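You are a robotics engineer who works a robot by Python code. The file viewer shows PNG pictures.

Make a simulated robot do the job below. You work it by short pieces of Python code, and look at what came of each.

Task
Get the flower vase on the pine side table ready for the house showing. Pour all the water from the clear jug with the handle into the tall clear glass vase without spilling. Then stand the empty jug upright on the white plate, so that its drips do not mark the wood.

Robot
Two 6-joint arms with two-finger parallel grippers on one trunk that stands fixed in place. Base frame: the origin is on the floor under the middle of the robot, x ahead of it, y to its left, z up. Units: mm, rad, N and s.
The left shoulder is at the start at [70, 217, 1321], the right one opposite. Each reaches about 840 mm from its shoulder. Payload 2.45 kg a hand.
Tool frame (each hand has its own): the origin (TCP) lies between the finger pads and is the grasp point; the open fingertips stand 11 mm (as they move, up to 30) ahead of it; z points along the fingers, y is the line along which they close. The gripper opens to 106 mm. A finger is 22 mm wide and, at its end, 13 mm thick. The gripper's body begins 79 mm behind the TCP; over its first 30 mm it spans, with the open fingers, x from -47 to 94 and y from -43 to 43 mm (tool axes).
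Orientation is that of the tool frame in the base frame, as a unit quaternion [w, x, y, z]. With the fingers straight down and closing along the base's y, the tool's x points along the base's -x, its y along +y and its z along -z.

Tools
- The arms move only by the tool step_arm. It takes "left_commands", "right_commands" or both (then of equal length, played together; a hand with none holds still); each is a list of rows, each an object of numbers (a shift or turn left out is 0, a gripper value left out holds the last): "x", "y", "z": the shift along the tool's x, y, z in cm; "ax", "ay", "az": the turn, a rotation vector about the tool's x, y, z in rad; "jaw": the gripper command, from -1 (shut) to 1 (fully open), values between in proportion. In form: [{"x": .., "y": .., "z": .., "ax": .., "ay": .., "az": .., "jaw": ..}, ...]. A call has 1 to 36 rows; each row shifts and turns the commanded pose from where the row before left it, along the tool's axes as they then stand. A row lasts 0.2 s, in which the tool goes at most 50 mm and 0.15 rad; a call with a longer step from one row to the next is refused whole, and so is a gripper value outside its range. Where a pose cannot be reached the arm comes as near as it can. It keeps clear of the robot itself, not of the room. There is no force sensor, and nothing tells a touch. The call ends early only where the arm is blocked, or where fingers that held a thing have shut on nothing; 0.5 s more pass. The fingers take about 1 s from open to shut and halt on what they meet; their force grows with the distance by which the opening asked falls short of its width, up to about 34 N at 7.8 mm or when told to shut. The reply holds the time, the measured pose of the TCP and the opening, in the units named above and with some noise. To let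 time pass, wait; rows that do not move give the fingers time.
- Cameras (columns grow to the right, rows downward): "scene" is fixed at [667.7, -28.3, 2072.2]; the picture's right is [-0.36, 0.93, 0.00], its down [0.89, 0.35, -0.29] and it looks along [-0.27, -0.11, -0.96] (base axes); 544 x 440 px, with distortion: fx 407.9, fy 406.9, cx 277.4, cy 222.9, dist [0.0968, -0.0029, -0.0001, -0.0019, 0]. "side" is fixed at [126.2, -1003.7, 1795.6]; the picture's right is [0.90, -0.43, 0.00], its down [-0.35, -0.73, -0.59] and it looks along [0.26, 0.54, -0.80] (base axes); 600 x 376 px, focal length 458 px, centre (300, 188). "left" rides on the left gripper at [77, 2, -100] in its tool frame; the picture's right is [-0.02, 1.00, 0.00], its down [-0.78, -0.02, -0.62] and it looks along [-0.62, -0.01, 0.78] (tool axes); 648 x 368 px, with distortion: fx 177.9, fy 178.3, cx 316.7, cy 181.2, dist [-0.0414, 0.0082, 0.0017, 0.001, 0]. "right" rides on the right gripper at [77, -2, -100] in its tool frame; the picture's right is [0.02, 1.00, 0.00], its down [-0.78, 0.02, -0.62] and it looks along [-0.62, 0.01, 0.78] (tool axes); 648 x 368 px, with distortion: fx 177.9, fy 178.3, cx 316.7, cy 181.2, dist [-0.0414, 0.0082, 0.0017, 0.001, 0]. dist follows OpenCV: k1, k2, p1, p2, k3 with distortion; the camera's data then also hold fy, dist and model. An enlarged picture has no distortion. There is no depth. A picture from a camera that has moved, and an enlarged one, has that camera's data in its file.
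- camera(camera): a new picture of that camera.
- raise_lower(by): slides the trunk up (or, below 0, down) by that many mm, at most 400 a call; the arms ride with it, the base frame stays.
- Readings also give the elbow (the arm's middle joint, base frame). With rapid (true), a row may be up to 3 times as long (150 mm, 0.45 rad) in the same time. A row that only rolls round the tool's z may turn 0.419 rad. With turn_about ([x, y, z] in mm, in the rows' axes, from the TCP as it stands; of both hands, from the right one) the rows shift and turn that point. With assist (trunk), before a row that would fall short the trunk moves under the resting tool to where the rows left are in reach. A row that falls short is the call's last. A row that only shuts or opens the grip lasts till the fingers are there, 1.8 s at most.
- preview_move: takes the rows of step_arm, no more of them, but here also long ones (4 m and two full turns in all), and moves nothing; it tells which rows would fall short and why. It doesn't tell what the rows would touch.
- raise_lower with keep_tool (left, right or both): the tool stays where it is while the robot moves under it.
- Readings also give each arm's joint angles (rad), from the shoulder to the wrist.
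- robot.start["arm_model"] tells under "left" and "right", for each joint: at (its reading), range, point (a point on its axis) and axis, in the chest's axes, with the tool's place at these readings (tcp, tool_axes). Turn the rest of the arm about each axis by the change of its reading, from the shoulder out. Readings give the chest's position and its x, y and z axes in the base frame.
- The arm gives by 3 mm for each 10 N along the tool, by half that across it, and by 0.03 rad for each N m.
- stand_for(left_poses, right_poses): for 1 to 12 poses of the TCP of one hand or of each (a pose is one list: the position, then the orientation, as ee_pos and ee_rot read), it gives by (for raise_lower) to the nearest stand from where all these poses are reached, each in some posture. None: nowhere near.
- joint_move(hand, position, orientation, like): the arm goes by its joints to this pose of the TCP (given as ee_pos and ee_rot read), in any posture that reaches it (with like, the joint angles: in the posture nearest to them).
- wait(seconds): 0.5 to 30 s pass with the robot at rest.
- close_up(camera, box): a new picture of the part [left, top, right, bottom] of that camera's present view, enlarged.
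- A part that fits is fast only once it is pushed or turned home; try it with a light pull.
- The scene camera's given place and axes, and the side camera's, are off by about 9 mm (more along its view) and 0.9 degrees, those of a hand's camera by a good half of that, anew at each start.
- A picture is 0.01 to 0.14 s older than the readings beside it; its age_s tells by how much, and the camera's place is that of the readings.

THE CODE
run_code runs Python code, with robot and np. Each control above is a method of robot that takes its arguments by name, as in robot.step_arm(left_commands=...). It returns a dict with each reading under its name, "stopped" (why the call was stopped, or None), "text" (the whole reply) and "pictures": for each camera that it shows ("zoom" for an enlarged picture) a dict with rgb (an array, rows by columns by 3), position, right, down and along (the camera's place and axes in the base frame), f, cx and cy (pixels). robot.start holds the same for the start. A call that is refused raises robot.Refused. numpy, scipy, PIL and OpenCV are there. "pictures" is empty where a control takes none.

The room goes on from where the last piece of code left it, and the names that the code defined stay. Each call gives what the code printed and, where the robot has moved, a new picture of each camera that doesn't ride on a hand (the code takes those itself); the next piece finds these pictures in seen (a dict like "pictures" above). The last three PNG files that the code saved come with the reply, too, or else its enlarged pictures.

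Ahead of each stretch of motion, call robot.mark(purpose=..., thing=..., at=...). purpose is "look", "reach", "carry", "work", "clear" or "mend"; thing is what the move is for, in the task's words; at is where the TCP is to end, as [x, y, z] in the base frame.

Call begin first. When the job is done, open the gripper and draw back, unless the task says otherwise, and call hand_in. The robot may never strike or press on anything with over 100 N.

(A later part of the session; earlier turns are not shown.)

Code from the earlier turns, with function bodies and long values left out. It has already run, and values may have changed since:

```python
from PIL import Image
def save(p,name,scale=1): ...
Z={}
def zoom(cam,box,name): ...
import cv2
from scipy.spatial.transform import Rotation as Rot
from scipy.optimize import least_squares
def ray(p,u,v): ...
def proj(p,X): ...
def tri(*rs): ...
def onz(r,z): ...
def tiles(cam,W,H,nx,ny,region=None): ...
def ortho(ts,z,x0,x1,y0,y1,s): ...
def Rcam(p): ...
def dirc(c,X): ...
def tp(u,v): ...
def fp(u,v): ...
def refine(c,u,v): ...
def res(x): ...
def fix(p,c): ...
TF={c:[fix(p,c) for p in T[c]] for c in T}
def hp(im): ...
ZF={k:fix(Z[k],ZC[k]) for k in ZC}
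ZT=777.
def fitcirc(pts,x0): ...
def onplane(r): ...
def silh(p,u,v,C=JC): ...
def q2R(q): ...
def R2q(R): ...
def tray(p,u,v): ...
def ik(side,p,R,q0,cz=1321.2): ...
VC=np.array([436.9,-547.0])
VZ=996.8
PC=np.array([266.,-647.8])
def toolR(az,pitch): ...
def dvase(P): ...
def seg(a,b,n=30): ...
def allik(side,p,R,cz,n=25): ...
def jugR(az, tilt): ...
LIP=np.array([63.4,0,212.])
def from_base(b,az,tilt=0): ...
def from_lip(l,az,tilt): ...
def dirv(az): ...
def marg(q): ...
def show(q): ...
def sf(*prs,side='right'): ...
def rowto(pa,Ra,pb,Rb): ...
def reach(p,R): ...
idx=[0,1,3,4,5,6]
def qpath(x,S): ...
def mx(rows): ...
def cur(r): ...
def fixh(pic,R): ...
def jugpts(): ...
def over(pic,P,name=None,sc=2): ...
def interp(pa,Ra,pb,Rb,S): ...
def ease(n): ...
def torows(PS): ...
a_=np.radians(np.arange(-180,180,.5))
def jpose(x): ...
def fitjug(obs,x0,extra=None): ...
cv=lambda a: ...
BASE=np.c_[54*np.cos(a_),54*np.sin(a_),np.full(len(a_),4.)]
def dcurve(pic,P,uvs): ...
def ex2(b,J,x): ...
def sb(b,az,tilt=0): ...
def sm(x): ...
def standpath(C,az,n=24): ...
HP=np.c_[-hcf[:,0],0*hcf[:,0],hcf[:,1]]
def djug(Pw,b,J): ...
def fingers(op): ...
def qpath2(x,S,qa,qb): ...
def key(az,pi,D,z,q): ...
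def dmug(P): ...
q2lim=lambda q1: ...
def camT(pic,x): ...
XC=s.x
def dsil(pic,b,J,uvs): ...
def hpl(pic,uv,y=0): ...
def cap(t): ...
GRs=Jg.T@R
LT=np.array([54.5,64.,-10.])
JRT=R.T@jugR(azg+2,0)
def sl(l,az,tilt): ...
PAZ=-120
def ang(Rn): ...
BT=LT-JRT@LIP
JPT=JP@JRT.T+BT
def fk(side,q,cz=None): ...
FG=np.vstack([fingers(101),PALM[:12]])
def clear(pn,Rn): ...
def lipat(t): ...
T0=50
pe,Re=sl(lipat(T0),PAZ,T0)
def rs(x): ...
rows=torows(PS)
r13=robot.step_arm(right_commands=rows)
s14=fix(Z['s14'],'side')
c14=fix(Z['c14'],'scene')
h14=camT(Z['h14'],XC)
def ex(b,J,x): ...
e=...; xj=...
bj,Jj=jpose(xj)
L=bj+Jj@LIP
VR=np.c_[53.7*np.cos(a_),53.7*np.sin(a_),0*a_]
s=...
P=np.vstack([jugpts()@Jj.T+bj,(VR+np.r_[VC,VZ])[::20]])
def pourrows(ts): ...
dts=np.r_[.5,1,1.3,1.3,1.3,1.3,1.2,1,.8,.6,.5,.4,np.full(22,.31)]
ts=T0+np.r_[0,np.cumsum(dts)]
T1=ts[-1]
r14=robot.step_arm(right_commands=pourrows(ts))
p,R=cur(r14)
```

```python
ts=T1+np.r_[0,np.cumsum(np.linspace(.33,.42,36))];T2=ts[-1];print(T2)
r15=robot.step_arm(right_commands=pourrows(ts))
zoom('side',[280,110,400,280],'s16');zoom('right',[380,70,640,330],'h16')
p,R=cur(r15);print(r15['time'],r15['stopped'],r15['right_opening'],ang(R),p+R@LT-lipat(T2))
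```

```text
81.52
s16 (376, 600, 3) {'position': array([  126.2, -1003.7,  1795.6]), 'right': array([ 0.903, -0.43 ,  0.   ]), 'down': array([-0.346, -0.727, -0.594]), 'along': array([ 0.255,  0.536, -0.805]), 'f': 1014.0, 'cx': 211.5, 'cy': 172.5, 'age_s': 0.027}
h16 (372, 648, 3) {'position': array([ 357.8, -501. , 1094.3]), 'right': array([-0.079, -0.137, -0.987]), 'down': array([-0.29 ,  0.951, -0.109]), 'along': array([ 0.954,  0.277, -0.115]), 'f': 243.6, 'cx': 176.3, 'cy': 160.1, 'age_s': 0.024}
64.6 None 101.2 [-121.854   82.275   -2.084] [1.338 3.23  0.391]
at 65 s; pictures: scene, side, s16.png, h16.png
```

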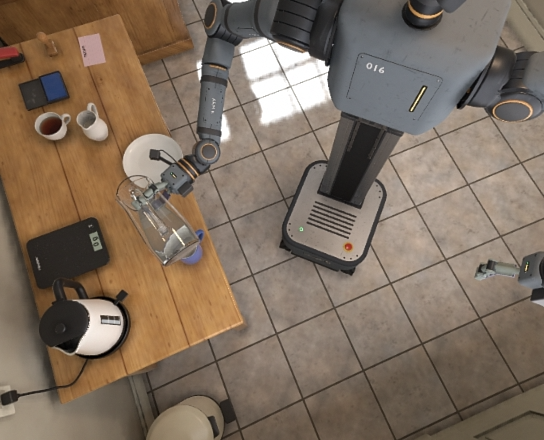

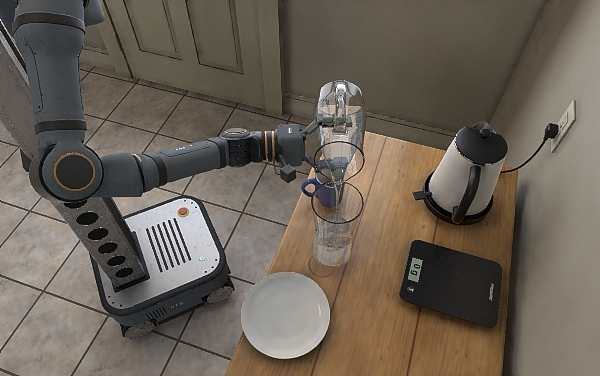

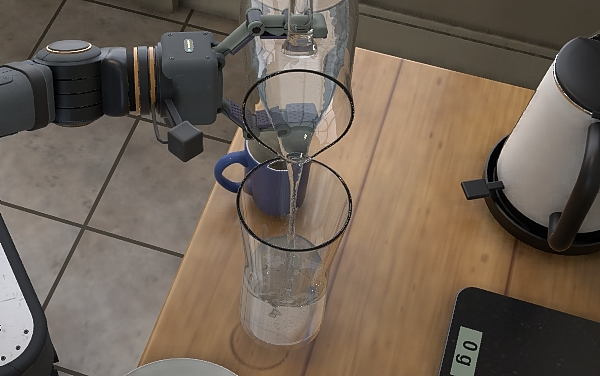

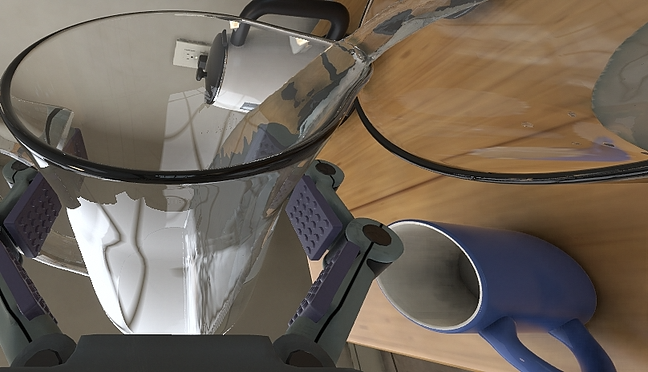

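```python
dts=np.r_[np.linspace(.45,.7,16),np.linspace(.8,1.8,16),1.6,1.2,.8,.4]
ts=T2+np.r_[0,np.cumsum(dts)];T3=ts[-1];print(T3,clear(*sl(lipat(T3),PAZ,T3)))
r16=robot.step_arm(right_commands=pourrows(ts))
zoom('side',[280,60,400,280],'s17');zoom('right',[180,50,640,330],'h17')
p,R=cur(r16);print(r16['text'],p+R@LT-lipat(T3))
```

```text
115.52 (24, 38, 182)
s17 (376, 600, 3) {'position': array([  126.2, -1003.7,  1795.6]), 'right': array([ 0.903, -0.43 ,  0.   ]), 'down': array([-0.346, -0.727, -0.594]), 'along': array([ 0.255,  0.536, -0.805]), 'f': 783.6, 'cx': 231.6, 'cy': 218.8, 'age_s': 0.028}
h17 (372, 648, 3) {'position': array([ 338.7, -539. , 1068.2]), 'right': array([ 0.209,  0.354, -0.912]), 'down': array([-0.307,  0.909,  0.282]), 'along': array([0.928, 0.221, 0.299]), 'f': 227.1, 'cx': 208.2, 'cy': 175.1, 'age_s': 0.046}
time: 77.2
left_ee_pos: [401.6, 335.9, 1308.7]
left_ee_rot: [-0.001, 0.0, 1.0, 0.0]
left_opening: 106.1
left_joint angles: [-0.009, 2.368, 0.0, 2.059, 2.304, -1.22, 0.356]
left_elbow: [103.6, 425.3, 1620.1]
right_ee_pos: [456.4, -512.5, 1103.7]
right_ee_rot: [0.524, -0.245, 0.64, -0.505]
right_opening: 101.2
right_joint angles: [-0.745, 1.107, 0.0, 1.854, -1.288, -0.932, 1.276]
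right_elbow: [-1.5, -483.9, 1286.8]
right joints allow a turn about the tool's z of: [1.745, -4.189]
trunk travel left (down, up): [-879.0, 61.0]
chest position: [3.2, -2.4, 1406.3]
chest axes: [[1.0, 0.0, -0.0025], [0.0, 1.0, 0.0013], [0.0025, -0.0013, 1.0]] [1.123 1.947 0.367]
at 77 s; pictures: scene, side, s17.png, h17.png
```

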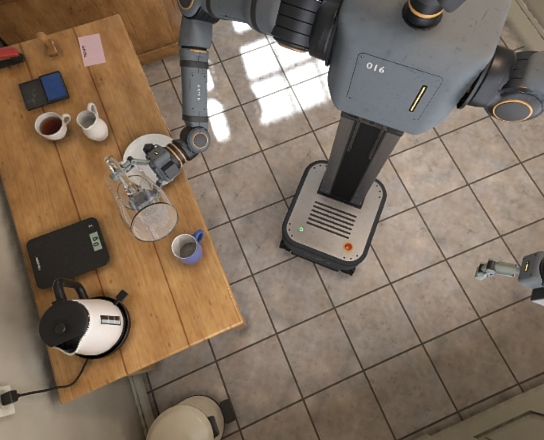

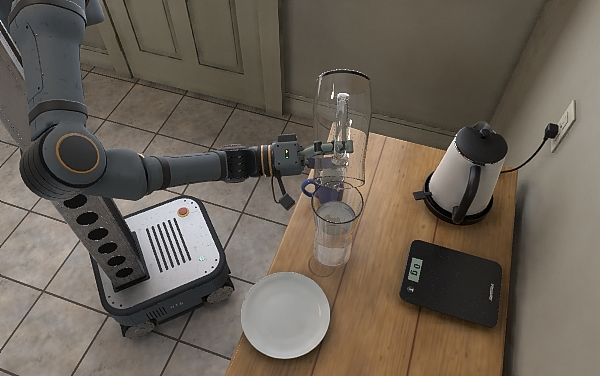

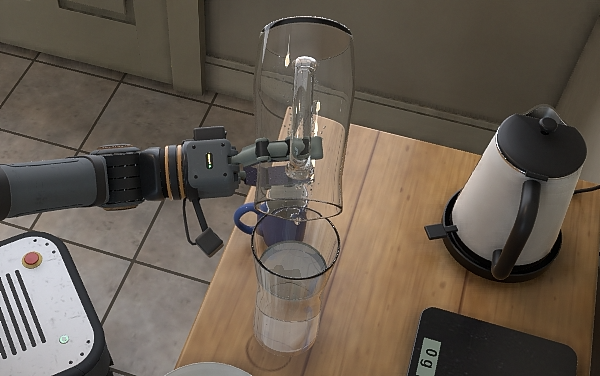

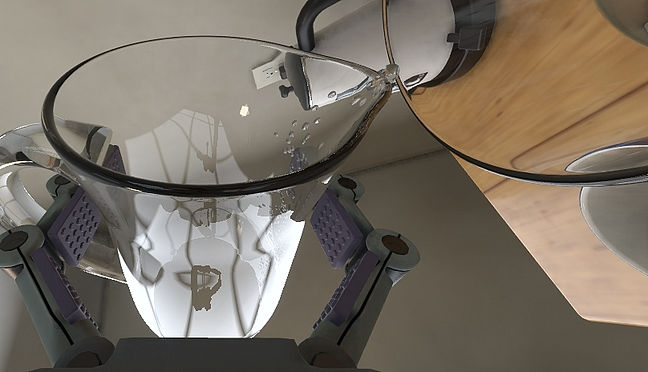

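```python
r17=robot.wait(seconds=2)
zoom('right',[380,60,540,200],'h18');zoom('side',[230,255,345,370],'pl');zoom('scene',[115,125,195,195],'pl2')
PLAZ=-140
Rp_=jugR(PLAZ,1.0)@GRs;pp_=np.r_[PC,ZT+6+24]+[-3,2,0]-Rp_@BT
p1,R1=sl(lipat(80)+[0,0,8],PAZ,80)
qa,e=ik('right',p1,R1,np.array(r17['right_joint angles']));qb,e=ik('right',pp_,Rp_,[-.7,.72,0,1.32,-1.42,-.89,-.5]);print(show(qa),show(qb),e)
JAT=np.vstack([JPT,(HP*[1.1,1,1])[::4]@JRT.T+BT,FG])
def bez(P,s):
    P=[np.array(a,float) for a in P]
    while len(P)>1: P=[a+s*(b-a) for a,b in zip(P,P[1:])]
    return P[0]
pS,RS=sl(lipat(T3),PAZ,T3)
def path(x,S):
    c=x.reshape(4,5);P=[np.r_[pS,PAZ,T3]]+list(c)+[np.r_[pp_,PLAZ,1.]]
    V=[bez(P,s) for s in S];return [(v[:3],jugR(v[3],v[4])@GRs) for v in V],V
def rs(x):
    Sg=np.linspace(0,1,31);PS,V=path(x,Sg);V=np.array(V);r=list((np.diff(V,axis=0)/[20,20,20,8,8]).ravel())+list((np.diff(V,2,axis=0)/[4,4,4,2,2]).ravel())
    for s_,(pn,Rn),v in zip(Sg,PS,V):
        W=JAT@Rn.T+pn;l=pn+Rn@LT
        r+=[min(0,dvase(W)-min(38,22+60*s_))/2,min(0,dmug(W)-40)/3,min(0,W[:,2].min()-(ZT+27+min(40,200*(1-s_))))/3,max(0,np.linalg.norm(l[:2]-VC)-32)/3*np.clip((v[4]-72)/10,0,1)]
    return r
x0=np.array([[480,-470,1080,-120,80],[360,-400,1070,-130,50],[260,-470,1030,-140,15],[262,-620,1000,-140,2]],float).ravel()
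s=least_squares(rs,x0,max_nfev=80);xp=s.x
S=np.linspace(0,1,35);S=.25*S+.75*sm(S);PS,V=path(xp,S);q=np.array(r17['right_joint angles'])
for (pn,Rn),v in list(zip(PS,V))[::2]:
    q,e=ik('right',pn,Rn,q);W=JAT@Rn.T+pn;print(v.round(),show(q),round(e),round(dvase(W)),round(dmug(W)),round(W[:,2].min()),round(np.linalg.norm((pn+Rn@LT)[:2]-VC)))
rows=torows(PS);print(mx(rows),robot.preview_move(right_commands=rows)['text'])
```

```text
h18 (372, 648, 3) {'position': array([ 338.6, -539. , 1068.2]), 'right': array([ 0.209,  0.354, -0.912]), 'down': array([-0.307,  0.909,  0.282]), 'along': array([0.928, 0.221, 0.299]), 'f': 449.3, 'cx': -53.3, 'cy': 323.8, 'age_s': 0.039}
pl (376, 600, 3) {'position': array([  126.2, -1003.7,  1795.6]), 'right': array([ 0.903, -0.43 ,  0.   ]), 'down': array([-0.346, -0.727, -0.594]), 'along': array([ 0.255,  0.536, -0.805]), 'f': 1499.0, 'cx': 340.9, 'cy': -219.1, 'age_s': 0.021}
pl2 (442, 544, 3) {'position': array([ 667.7,  -28.3, 2072.2]), 'right': array([-0.363,  0.932,  0.   ]), 'down': array([ 0.892,  0.347, -0.29 ]), 'along': array([-0.27 , -0.105, -0.957]), 'f': 2586.1, 'cx': 1036.1, 'cy': 616.1, 'age_s': 0.036}
[-0.59, 0.86, 1.89, -1.24, -0.72, 0.37] [-0.87, 0.88, 1.5, -1.23, -1.01, -0.51] 6.7436252477014805e-12
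[ 455. -515. 1103. -120.  116.] [-0.76, 1.12, 1.85, -1.29, -0.94, 1.29] 0 24 174 1020 15
[ 453. -511. 1103. -118.  110.] [-0.8, 1.18, 1.86, -1.28, -0.97, 1.25] 0 26 174 1022 10
[ 449. -506. 1103. -115.  102.] [-0.9, 1.31, 1.87, -1.26, -1.03, 1.2] 0 30 173 1027 9
[ 442. -500. 1102. -112.   92.] [-1.09, 1.57, 1.88, -1.17, -1.23, 1.17] 3 35 171 1032 17
[ 430. -492. 1101. -108.   81.] [-1.13, 1.57, 1.87, -1.24, -1.24, 1.02] 11 35 150 1024 30
[ 413. -485. 1100. -105.   71.] [-1.15, 1.52, 1.87, -1.34, -1.23, 0.85] 19 36 122 996 46
[ 391. -481. 1097. -103.   61.] [-1.15, 1.42, 1.86, -1.45, -1.2, 0.68] 27 38 100 973 68
[ 365. -482. 1091. -103.   52.] [-1.15, 1.31, 1.85, -1.56, -1.18, 0.54] 34 40 87 952 94
[ 337. -488. 1082. -104.   45.] [-1.15, 1.2, 1.83, -1.63, -1.17, 0.43] 38 38 86 933 125
[ 311. -501. 1070. -107.   39.] [-1.15, 1.11, 1.8, -1.67, -1.16, 0.33] 39 38 91 914 157
[ 291. -520. 1055. -111.   33.] [-1.15, 1.05, 1.76, -1.65, -1.17, 0.23] 36 38 100 894 186
[ 277. -543. 1038. -117.   27.] [-1.15, 1.03, 1.74, -1.57, -1.16, 0.11] 28 39 114 874 211
[ 269. -568. 1021. -122.   21.] [-1.15, 1.04, 1.72, -1.46, -1.16, -0.02] 17 39 137 855 229
[ 266. -591. 1004. -127.   15.] [-1.15, 1.07, 1.7, -1.32, -1.15, -0.14] 5 44 167 839 242
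[ 265. -613.  989. -132.   10.] [-1.08, 1.02, 1.65, -1.27, -1.1, -0.27] 0 52 182 826 251
[ 265. -630.  977. -135.    6.] [-0.98, 0.95, 1.58, -1.25, -1.05, -0.39] 0 44 191 817 258
[ 265. -643.  969. -138.    3.] [-0.91, 0.9, 1.53, -1.24, -1.02, -0.47] 0 42 200 810 263
[ 264. -651.  963. -140.    1.] [-0.87, 0.88, 1.5, -1.23, -1.01, -0.51] 0 42 206 806 266
(np.float64(1.5907906232503886), np.float64(0.10175015257650179)) right hand would fall short: row 7, 8, 9, 10, 11, 12, 14 (row 7: the arm can't take that pose from this posture; short by 7.0 mm and 0.105 rad; another posture of the arm reaches the last pose; with assist the robot looks for a place from which the rows are in reach)
at 79 s; pictures: scene, side, h18.png, pl.png, pl2.png
```

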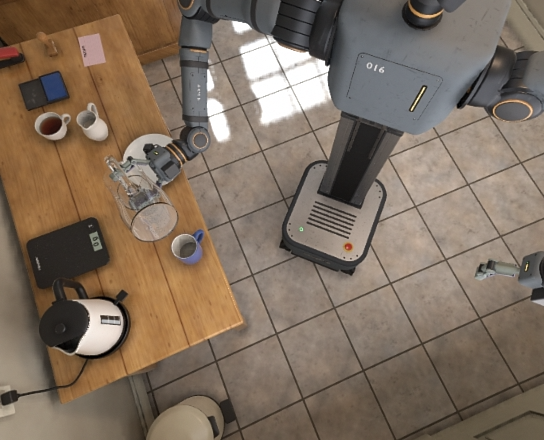

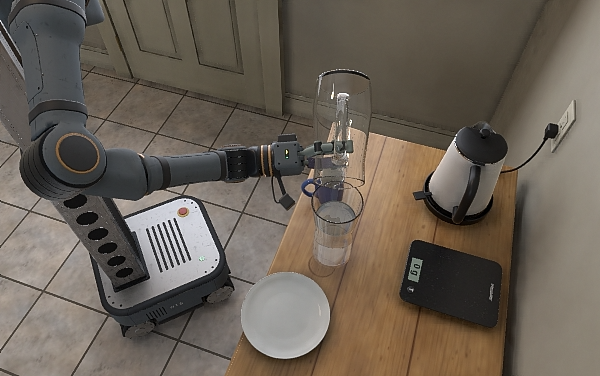

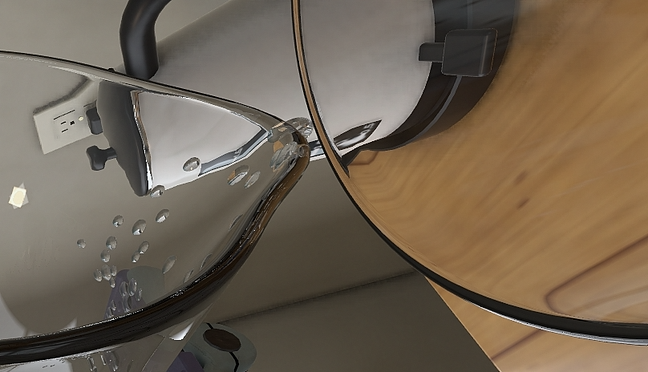

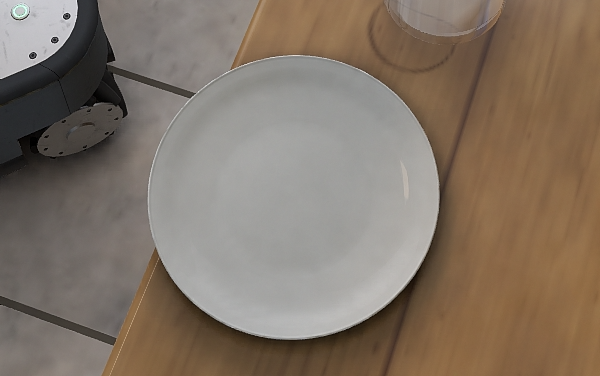

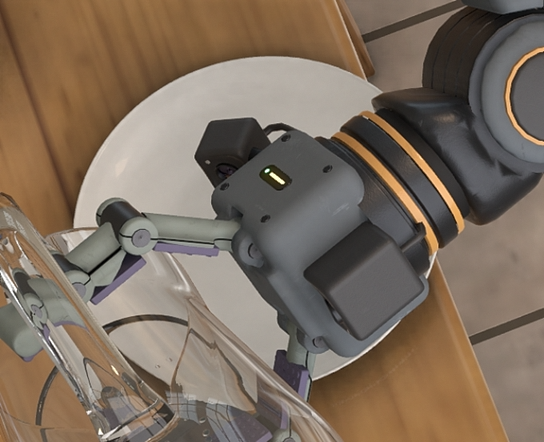

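```python
CH={'c':np.array(r17['chest position'])+[1,0,0],'A':Rot.from_rotvec([0.0013,0.003,0]).as_matrix()}
p,R=cur(r17);qa=np.array(r17['right_joint angles'])
PLAZ=-165
Rp_=jugR(PLAZ,1.0)@GRs;pp_=np.r_[PC,ZT+6+24]+[-3,2,0]-Rp_@BT
qb,e=ik('right',pp_,Rp_,[-.7,.72,0,1.32,-1.42,-.89,-.5]);print(show(qb),e)
def ang2(Rn):
    J=Rn@GRs.T;y=J[:,1];az=np.arctan2(y[1],y[0])-np.pi/2;d=np.array([np.cos(az),np.sin(az),0])
    return np.degrees([az,np.arctan2(J[:,2]@d,J[2,2]),np.arcsin(y[2])])
def qpath3(x,S):
    c=np.zeros((5,7));c[:,idx]=x.reshape(5,6);P=[qa]+list(c)+[qb];return [bez(P,s) for s in S]
def rs(x):
    Sg=np.linspace(0,1,29);Q=np.array(qpath3(x,Sg));Fk=[fk('right',q) for q in Q]
    V=np.array([np.r_[f[0],ang2(f[1])] for f in Fk])
    r=list((np.diff(V,axis=0)/[20,20,20,8,8,8]).ravel())+list((np.diff(V,2,axis=0)/[4,4,4,2,2,2]).ravel())+list(np.diff(Q,axis=0).ravel()/.3)
    for s_,f,v,q in zip(Sg,Fk,V,Q):
        W=JAT@f[1].T+f[0];l=f[0]+f[1]@LT
        r+=[v[5]/3,min(0,dvase(W)-min(42,22+60*s_,32+80*(1-s_)))/2,min(0,dmug(W)-45)/3,min(0,W[:,2].min()-(ZT+27+min(40,200*(1-s_))))/3,max(0,np.linalg.norm(l[:2]-VC)-32)/3*np.clip((v[4]-72)/10,0,1),30*min(0,q[0]+.95),30*max(0,q[1]-1.2),30*max(0,q[3]-2.3)]
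    return r
kk=[];q=qa
for v in [[480,-470,1075,-120,75],[420,-420,1070,-135,55],[290,-440,1030,-155,25],[250,-520,1010,-165,8],[255,-630,995,-165,2]]:
    q,e=ik('right',np.array(v[:3],float),jugR(v[3],v[4])@GRs,q);kk.append(q[idx])
s=least_squares(rs,np.ravel(kk),max_nfev=60);xp=s.x
S=np.linspace(0,1,37);S=.25*S+.75*sm(S);Q=qpath3(xp,S);Fk=[fk('right',q) for q in Q]
for f,q in list(zip(Fk,Q))[::2]:
    W=JAT@f[1].T+f[0];print(f[0].round(),ang2(f[1]).round(),show(q),round(dvase(W)),round(dmug(W)),round(W[:,2].min()),round(np.linalg.norm((f[0]+f[1]@LT)[:2]-VC)))
d0=p-Fk[0][0];dr=Rot.from_matrix(R@Fk[0][1].T).as_rotvec();print(d0,dr)
PS=[(f[0]+(1-s_)*d0,Rot.from_rotvec((1-s_)*dr).as_matrix()@f[1]) for s_,f in zip(S,Fk)];rows=torows(PS)
print(mx(rows),robot.preview_move(right_commands=rows)['text'])
for back in (60,120,170):
    q,e=ik('right',pp_-[0,0,24]-back*Rp_[:,2],Rp_,qb);print(back,show(q),round(e))
```

```text
[-0.62, 0.72, 1.53, -0.91, -1.25, -0.91] 6.411409328741448e-13
[ 455. -514. 1106.] [-120.  116.    0.] [-0.74, 1.11, 1.85, -1.29, -0.93, 1.28] 26 176 1023 16
[ 454. -509. 1105.] [-120.  110.   -0.] [-0.77, 1.13, 1.87, -1.27, -0.94, 1.18] 28 175 1025 13
[ 452. -502. 1105.] [-119.  102.   -0.] [-0.79, 1.17, 1.9, -1.23, -0.96, 1.03] 33 173 1029 13
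[ 448. -492. 1105.] [-119.   92.    0.] [-0.83, 1.2, 1.94, -1.19, -0.99, 0.83] 38 172 1035 19
[ 440. -480. 1103.] [-120.   80.    0.] [-0.86, 1.2, 1.99, -1.15, -1.02, 0.58] 39 147 1022 33
[ 425. -466. 1097.] [-121.   68.    0.] [-0.88, 1.16, 2.05, -1.14, -1.04, 0.31] 38 115 989 55
[ 404. -453. 1090.] [-123.   58.    0.] [-0.9, 1.06, 2.1, -1.14, -1.06, 0.05] 38 87 962 83
[ 379. -445. 1082.] [-126.   50.    0.] [-0.92, 0.92, 2.15, -1.17, -1.07, -0.19] 47 65 940 115
[ 352. -444. 1073.] [-131.   43.   -0.] [-0.93, 0.78, 2.17, -1.22, -1.08, -0.38] 44 56 921 148
[ 324. -452. 1062.] [-137.   36.   -0.] [-0.94, 0.66, 2.16, -1.25, -1.12, -0.52] 42 65 903 181
[ 296. -467. 1048.] [-143.   29.   -0.] [-0.95, 0.6, 2.13, -1.25, -1.18, -0.62] 43 70 884 211
[ 271. -490. 1032.] [-148.   22.   -0.] [-0.96, 0.6, 2.07, -1.22, -1.25, -0.69] 44 89 867 235
[ 253. -518. 1019.] [-152.   16.    0.] [-0.95, 0.65, 2.0, -1.15, -1.31, -0.73] 52 126 853 253
[ 242. -548. 1007.] [-155.   11.    0.] [-0.93, 0.7, 1.93, -1.08, -1.35, -0.76] 56 163 843 264
[ 240. -578.  996.] [-157.    7.    0.] [-0.89, 0.74, 1.84, -1.0, -1.35, -0.79] 45 182 834 269
[ 243. -603.  985.] [-160.    5.   -0.] [-0.83, 0.75, 1.75, -0.95, -1.33, -0.82] 39 199 825 270
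[ 249. -625.  976.] [-162.    3.   -0.] [-0.75, 0.75, 1.66, -0.92, -1.3, -0.85] 37 212 817 270
[ 256. -641.  968.] [-164.    2.   -0.] [-0.68, 0.73, 1.58, -0.91, -1.27, -0.88] 39 221 810 268
[ 262. -651.  963.] [-165.    1.   -0.] [-0.62, 0.72, 1.53, -0.91, -1.25, -0.91] 42 226 806 266
[ 1.267  1.158 -2.177] [ 0.001 -0.    -0.   ]
(np.float64(1.8592576141689985), np.float64(0.10347265333710857)) every row is in reach
60 [-0.64, 0.55, 1.59, -1.06, -1.29, -0.94] 0
120 [-0.71, 0.41, 1.73, -1.19, -1.34, -1.01] 0
170 [-0.75, 0.25, 1.81, -1.34, -1.34, -1.06] 0
at 79 s; pictures: scene, side
```

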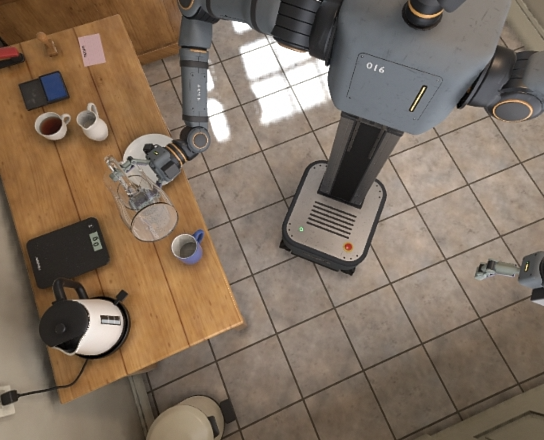

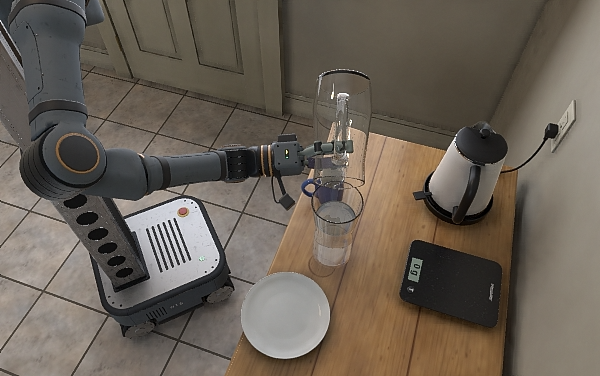

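```python
robot.mark(purpose='carry',thing='empty jug to the white plate',at=(pp_-[0,0,24]).round().tolist())
r18=robot.step_arm(right_commands=rows);print(r18['text'])
p,R=cur(r18);print(p-pp_,ang2(R))
zoom('right',[140,50,490,300],'h19');zoom('side',[215,215,365,370],'s19');zoom('scene',[85,85,200,205],'c19')
```

```text
time: 87.0
left_ee_pos: [401.5, 335.5, 1308.8]
left_ee_rot: [-0.001, 0.0, 1.0, 0.0]
left_opening: 106.1
left_joint angles: [-0.012, 2.372, 0.0, 2.056, 2.306, -1.218, 0.354]
left_elbow: [103.6, 425.3, 1620.1]
right_ee_pos: [261.2, -652.3, 962.7]
right_ee_rot: [0.388, 0.598, -0.468, 0.522]
right_opening: 101.2
right_joint angles: [-0.646, 0.744, 0.0, 1.546, -0.871, -1.251, -0.894]
right_elbow: [-37.6, -420.1, 1212.2]
right joints allow a turn about the tool's z of: [3.84, -2.094]
trunk travel left (down, up): [-879.0, 61.0]
chest position: [3.3, -2.4, 1405.9]
chest axes: [[1.0, 0.0, -0.002], [0.0, 1.0, 0.0017], [0.002, -0.0017, 1.0]]
[-0.839 -1.31  -0.726] [-164.862    1.593   -1.084]
h19 (372, 648, 3) {'position': array([ 236.9, -566. , 1055.3]), 'right': array([-0.965, -0.263, -0.003]), 'down': array([-0.191,  0.709, -0.679]), 'along': array([ 0.181, -0.654, -0.734]), 'f': 252.5, 'cx': 327.6, 'cy': 196.7, 'age_s': 0.028}
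s19 (376, 600, 3) {'position': array([  126.2, -1003.7,  1795.6]), 'right': array([ 0.903, -0.43 ,  0.   ]), 'down': array([-0.346, -0.727, -0.594]), 'along': array([ 0.255,  0.536, -0.805]), 'f': 1112.1, 'cx': 324.3, 'cy': -65.5, 'age_s': 0.044}
c19 (442, 544, 3) {'position': array([ 667.7,  -28.3, 2072.2]), 'right': array([-0.363,  0.932,  0.   ]), 'down': array([ 0.892,  0.347, -0.29 ]), 'along': array([-0.27 , -0.105, -0.957]), 'f': 1517.8, 'cx': 763.4, 'cy': 506.7, 'age_s': 0.025}
at 87 s; pictures: scene, side, h19.png, s19.png, c19.png
```

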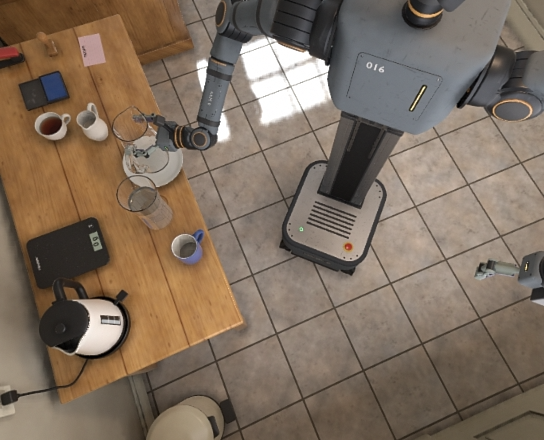

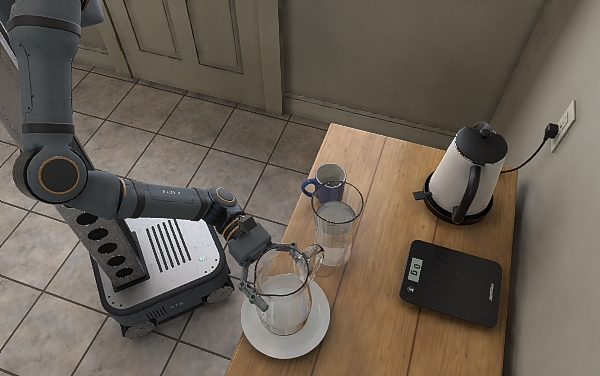

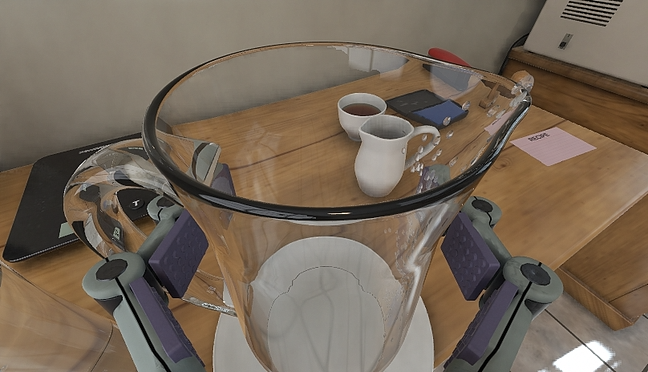

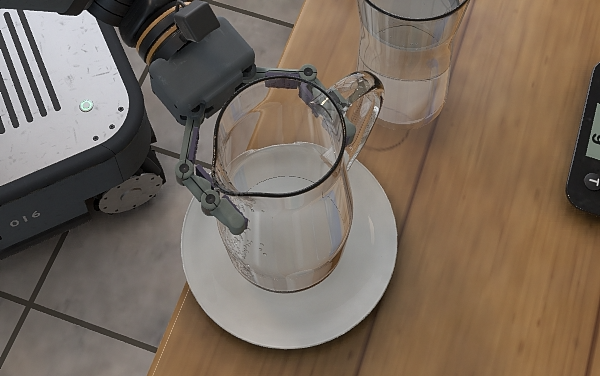

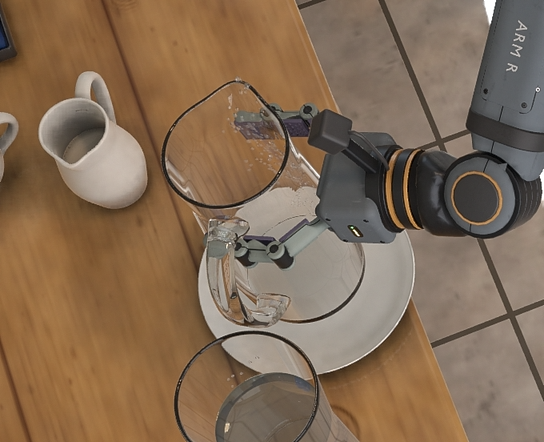

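```python
s19=fix(Z['s19'],'side');c19=fix(Z['c19'],'scene')
BASE2=np.c_[53*np.cos(a_),53*np.sin(a_),np.full(len(a_),4.)]
def ex(b,J,x):
    return list((proj(s19,b+J@LIP)[0]-[217,187])/2)+list((proj(c19,b+J@LIP)[0]-[239,81])/2)+dcurve(s19,BASE2@J.T+b,[(247,277),(287,292),(318,283),(338,262)])+dcurve(c19,BASE2@J.T+b,[(365,262),(352,297),(322,318),(295,322)])
xj,e=fitjug([(s19,[(280,77),(344,135),(325,96),(322,180),(275,196),(232,98),(216,140)]),(c19,[(165,155),(180,192),(218,207),(265,190),(287,146),(272,107),(185,114)])],np.r_[p+R@BT,-163,0,0],ex);print(xj,e)
bj,Jj=jpose(xj);print('axis',Jj[:,2],'base in tool',R.T@(bj-p),BT,'lip in tool',R.T@(bj+Jj@LIP-p))
pl=fix(Z['pl'],'side')
print(fitcirc([(pl,[(297,55),(149,200),(439,198),(293,339),(195,94),(398,98),(190,297),(395,298)]),(ZF['d'],[(257,27),(165,112),(336,100),(240,186)])],[265,-648,795,100]))
print(fitcirc([(s19,[(181,243),(397,243),(290,349),(213,319),(365,318)]),(c19,[(414,260),(390,331),(330,373),(198,280),(212,335)])],[265,-648,795,100]))
P=jugpts()@Jj.T+bj;over(s19,P,'o2.png');over(c19,P,'o3.png');
g=cv2.cvtColor(ortho([pl],783,156,376,-758,-538,.4),cv2.COLOR_RGB2GRAY).astype(np.float32)
g2=cv2.cvtColor(ortho(TF['right'],783,156,376,-758,-538,.4),cv2.COLOR_RGB2GRAY).astype(np.float32)
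f=lambda g:np.clip((cv2.GaussianBlur(g,(0,0),2)-g[225:325,225:325].mean())*10+128,0,255).astype(np.uint8)
Image.fromarray(np.hstack([f(g),f(g2)])).save('well.png')
```

```text
[ 263.591 -647.293  802.181 -162.338    0.561   -0.452] [-1.1 -0.4  1.   0.3  0.1 -0.3  1.   1.1  0.6 -0.3  0.7  1.8 -1.5 -0.2 -0.4  1.1  0.7 -0.2  0.2 -0.7 -1.3 -1.4 -2.1 -0.7 -0.1 -0.3]
axis [-0.007 -0.01   1.   ] base in tool [-159.299    0.328   20.517] [-155.654   -0.049   16.396] lip in tool [51.779 60.451 -7.674]
(array([ 266.4, -647.7,  794.6,  100. ]), array([ 0.6, -0.8, -0.3,  0.4,  0.3, -0.7, -0.5,  0.5,  1.2, -1.1, -0.6,  1. ]))
(array([ 266.1, -648.7,  795. ,   99.7]), array([ 0.4, -0.4,  0.1, -0.3,  0.1,  0.3, -1.3,  1.1, -0.2,  0.3]))
at 87 s; pictures: o2.png, o3.png, well.png
```

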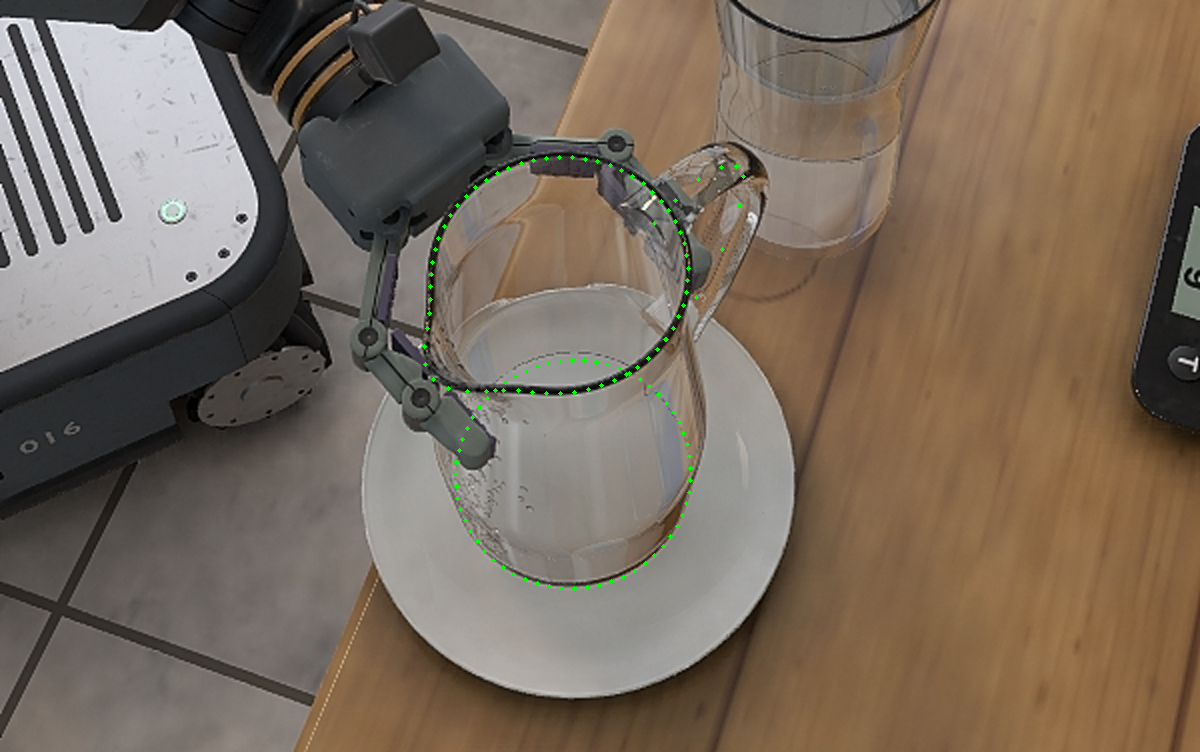

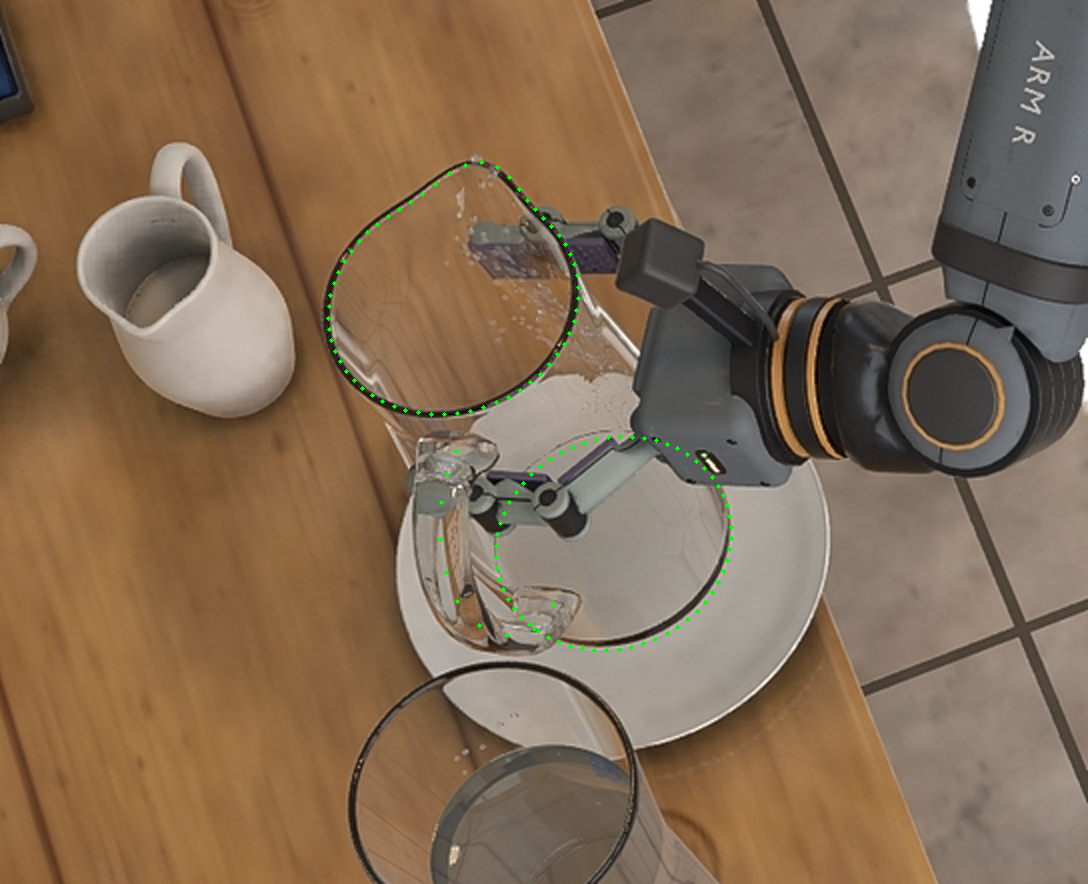

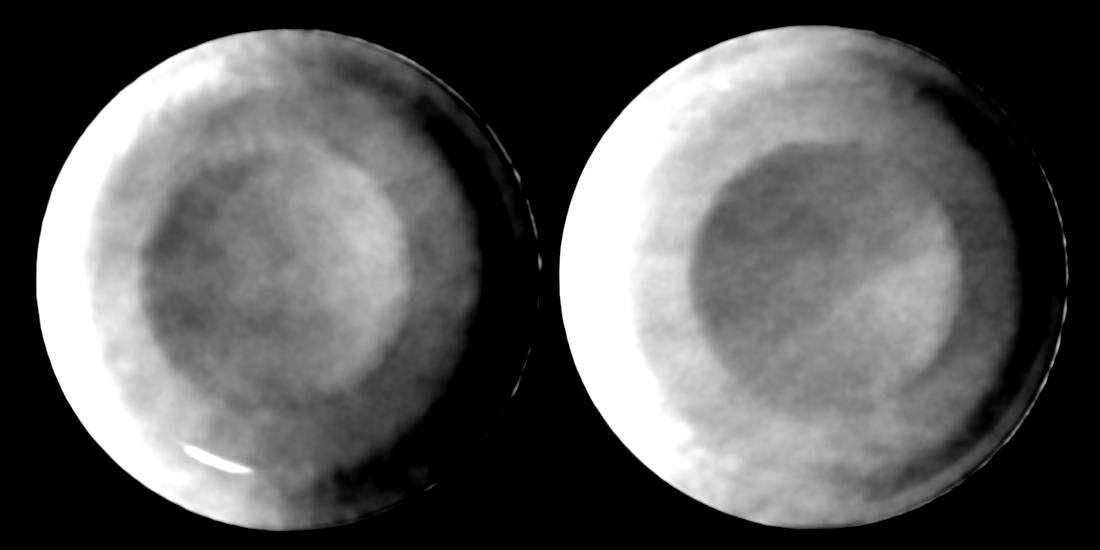

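```python
dR=Rot.from_rotvec(np.cross(Jj[:,2],[0,0,1])).as_matrix()
pn=bj+dR@(p-bj)+[2.6,-0.6,-21.5];Rn=dR@R
robot.mark(purpose='carry',thing='empty jug to the white plate',at=pn.round().tolist())
r19=robot.step_arm(right_commands=torows(interp(p,R,pn,Rn,np.sin(np.linspace(0,np.pi/2,8))**1.3)));print(r19['text'])
p,R=cur(r19);print(p-pn,ang2(R),ang2(Rn))
zoom('right',[140,50,490,300],'h20');zoom('side',[215,215,365,370],'s20');zoom('scene',[85,85,200,205],'c20')
```

```text
time: 88.7
left_ee_pos: [401.3, 335.7, 1308.9]
left_ee_rot: [-0.001, 0.0, 1.0, 0.0]
left_opening: 106.1
left_joint angles: [-0.012, 2.372, 0.0, 2.056, 2.306, -1.218, 0.354]
left_elbow: [103.6, 425.3, 1620.1]
right_ee_pos: [263.9, -651.5, 941.6]
right_ee_rot: [0.398, 0.597, -0.459, 0.524]
right_opening: 101.2
right_joint angles: [-0.555, 0.651, 0.0, 1.426, -0.986, -1.196, -0.899]
right_elbow: [-27.5, -394.7, 1189.5]
right joints allow a turn about the tool's z of: [3.84, -2.094]
trunk travel left (down, up): [-879.0, 61.0]
chest position: [3.2, -2.2, 1405.9]
chest axes: [[1.0, 0.0, -0.0019], [0.0, 1.0, 0.0015], [0.0019, -0.0015, 1.0]]
[-1.012 -0.284  0.344] [-164.818    0.519    0.051] [-164.87     1.053   -0.607]
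h20 (372, 648, 3) {'position': array([ 241.4, -565.4, 1031.3]), 'right': array([-0.964, -0.264,  0.016]), 'down': array([-0.201,  0.692, -0.693]), 'along': array([ 0.172, -0.671, -0.721]), 'f': 252.5, 'cx': 327.6, 'cy': 196.7, 'age_s': 0.038}
s20 (376, 600, 3) {'position': array([  126.2, -1003.7,  1795.6]), 'right': array([ 0.903, -0.43 ,  0.   ]), 'down': array([-0.346, -0.727, -0.594]), 'along': array([ 0.255,  0.536, -0.805]), 'f': 1112.1, 'cx': 324.3, 'cy': -65.5, 'age_s': 0.02}
c20 (442, 544, 3) {'position': array([ 667.7,  -28.3, 2072.2]), 'right': array([-0.363,  0.932,  0.   ]), 'down': array([ 0.892,  0.347, -0.29 ]), 'along': array([-0.27 , -0.105, -0.957]), 'f': 1517.8, 'cx': 763.4, 'cy': 506.7, 'age_s': 0.035}
at 89 s; pictures: scene, side, h20.png, s20.png, c20.png
```

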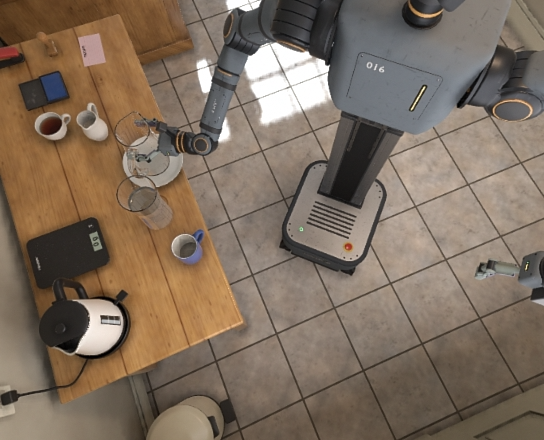

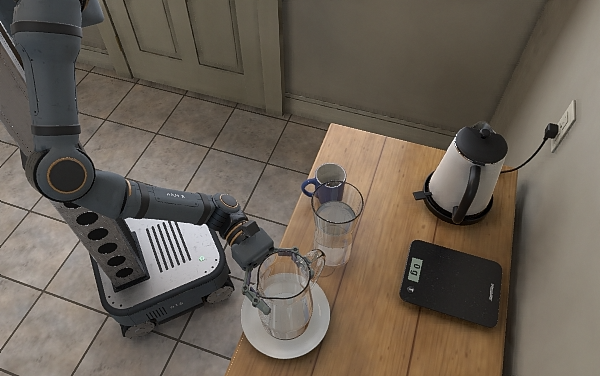

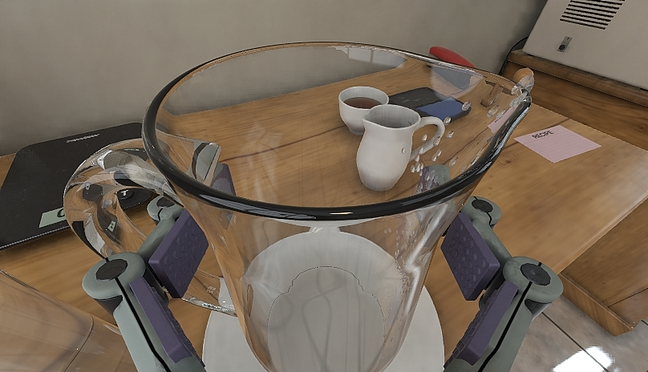

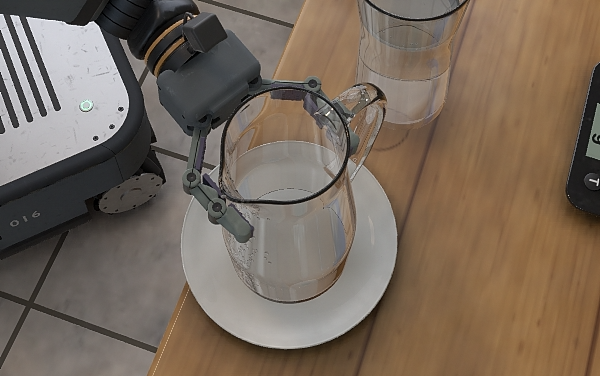

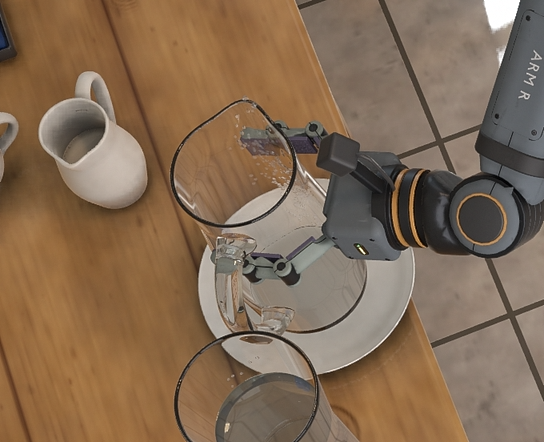

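```python
robot.mark(purpose='clear',thing='empty jug on the white plate',at=(p-150*R[:,2]+[0,0,40]).round().tolist())
r20=robot.step_arm(right_commands=[rowto(p,R,p-[0,0,1.3],R),dict(jaw=1)])
p,R=cur(r20);print(r20['right_opening'],p,ang2(R))
zoom('right',[140,50,490,300],'h21');zoom('side',[235,235,335,345],'s21');zoom('scene',[105,105,185,185],'c21')
```

```text
105.8 [ 264.2 -650.6  941.1] [-164.856    0.134    0.753]
h21 (372, 648, 3) {'position': array([ 242.9, -561.4, 1030.8]), 'right': array([-0.965, -0.262,  0.021]), 'down': array([-0.201,  0.686, -0.7  ]), 'along': array([ 0.169, -0.679, -0.714]), 'f': 252.5, 'cx': 327.6, 'cy': 196.7, 'age_s': 0.036}
s21 (376, 600, 3) {'position': array([  126.2, -1003.7,  1795.6]), 'right': array([ 0.903, -0.43 ,  0.   ]), 'down': array([-0.346, -0.727, -0.594]), 'along': array([ 0.255,  0.536, -0.805]), 'f': 1567.1, 'cx': 351.3, 'cy': -160.7, 'age_s': 0.018}
c21 (442, 544, 3) {'position': array([ 667.7,  -28.3, 2072.2]), 'right': array([-0.363,  0.932,  0.   ]), 'down': array([ 0.892,  0.347, -0.29 ]), 'along': array([-0.27 , -0.105, -0.957]), 'f': 2270.6, 'cx': 995.9, 'cy': 649.0, 'age_s': 0.033}
at 89 s; pictures: scene, side, h21.png, s21.png, c21.png
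```

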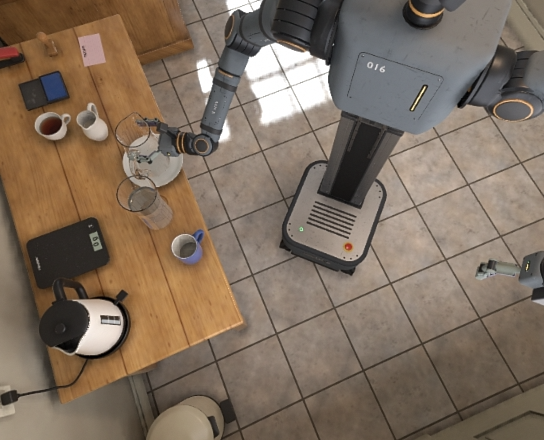

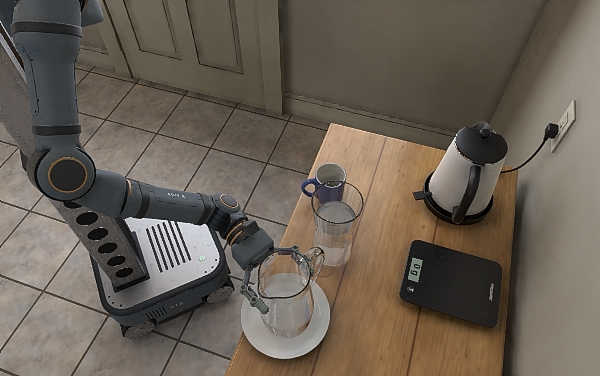

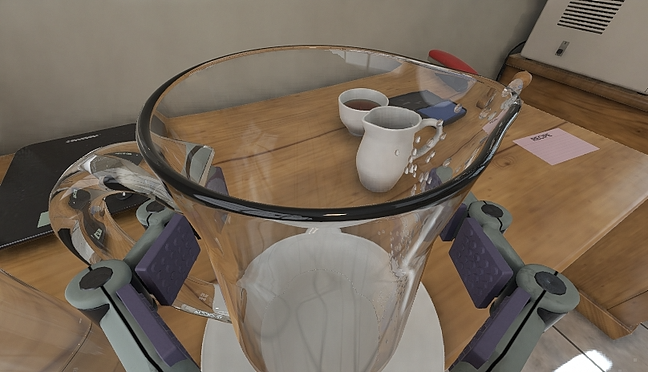

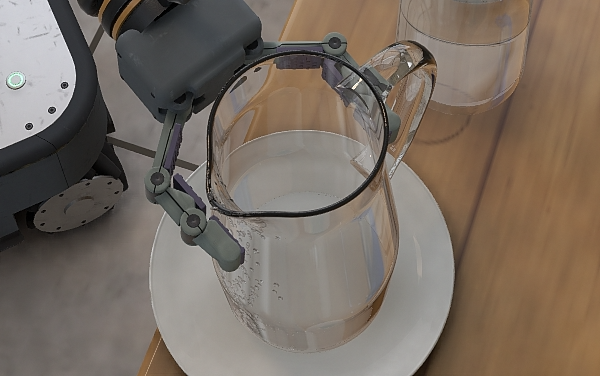

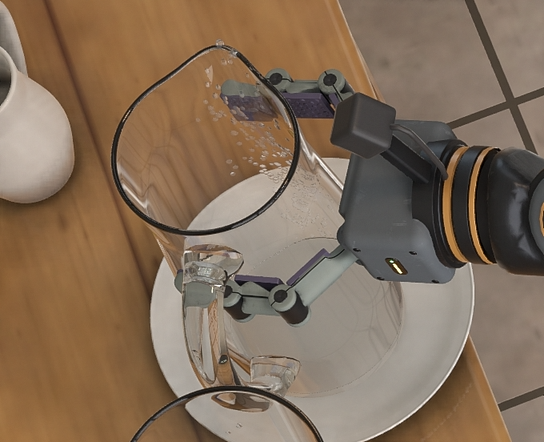

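```python
rows=[dict(y=-.12,x=-.04,jaw=1),dict(y=-.09,x=-.02),dict(z=-.1),dict(z=-.3,x=-.02),dict(z=-.5,x=-.04),dict(z=-.7,x=-.05),dict(z=-.9,x=-.06),dict(z=-1.2,x=-.06),dict(z=-1.6),dict(z=-2.,x=.2),dict(z=-2.2,x=.6),dict(z=-2.2,x=.9),dict(z=-1.8,x=1.),dict(z=-1.2,x=.8),dict(z=-.5,x=.4)]
t=robot.preview_move(right_commands=rows)['text'];print(t);assert 'every row' in t
r21=robot.step_arm(right_commands=rows);print(r21['text'])
zoom('side',[215,170,385,370],'s22');zoom('scene',[95,100,215,275],'c22')
save(robot.camera(camera='right')['pictures']['right'],'h22.png',2)
```

```text
every row is in reach
time: 93.7
left_ee_pos: [402.0, 338.2, 1307.4]
left_ee_rot: [-0.001, 0.0, 1.0, 0.0]
left_opening: 106.1
left_joint angles: [-0.016, 2.374, 0.0, 2.054, 2.307, -1.216, 0.351]
left_elbow: [101.9, 423.4, 1621.2]
right_ee_pos: [230.4, -510.5, 995.2]
right_ee_rot: [0.401, 0.594, -0.458, 0.526]
right_opening: 106.0
right_joint angles: [-0.782, 0.405, 0.0, 1.915, -1.192, -1.412, -1.117]
right_elbow: [-100.3, -336.2, 1190.5]
right joints allow a turn about the tool's z of: [4.014, -1.745]
trunk travel left (down, up): [-879.0, 61.0]
chest position: [1.6, 0.5, 1407.0]
chest axes: [[1.0, 0.0, -0.0011], [0.0, 1.0, -0.0001], [0.0011, 0.0001, 1.0]]
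s22 (376, 600, 3) {'position': array([  126.2, -1003.7,  1795.6]), 'right': array([ 0.903, -0.43 ,  0.   ]), 'down': array([-0.346, -0.727, -0.594]), 'along': array([ 0.255,  0.536, -0.805]), 'f': 861.9, 'cx': 300.0, 'cy': 33.8, 'age_s': 0.036}
c22 (442, 544, 3) {'position': array([ 667.7,  -28.3, 2072.2]), 'right': array([-0.363,  0.932,  0.   ]), 'down': array([ 0.892,  0.347, -0.29 ]), 'along': array([-0.27 , -0.105, -0.957]), 'f': 1036.3, 'cx': 577.0, 'cy': 309.3, 'age_s': 0.017}
at 94 s; pictures: scene, side, s22.png, c22.png, h22.png
```

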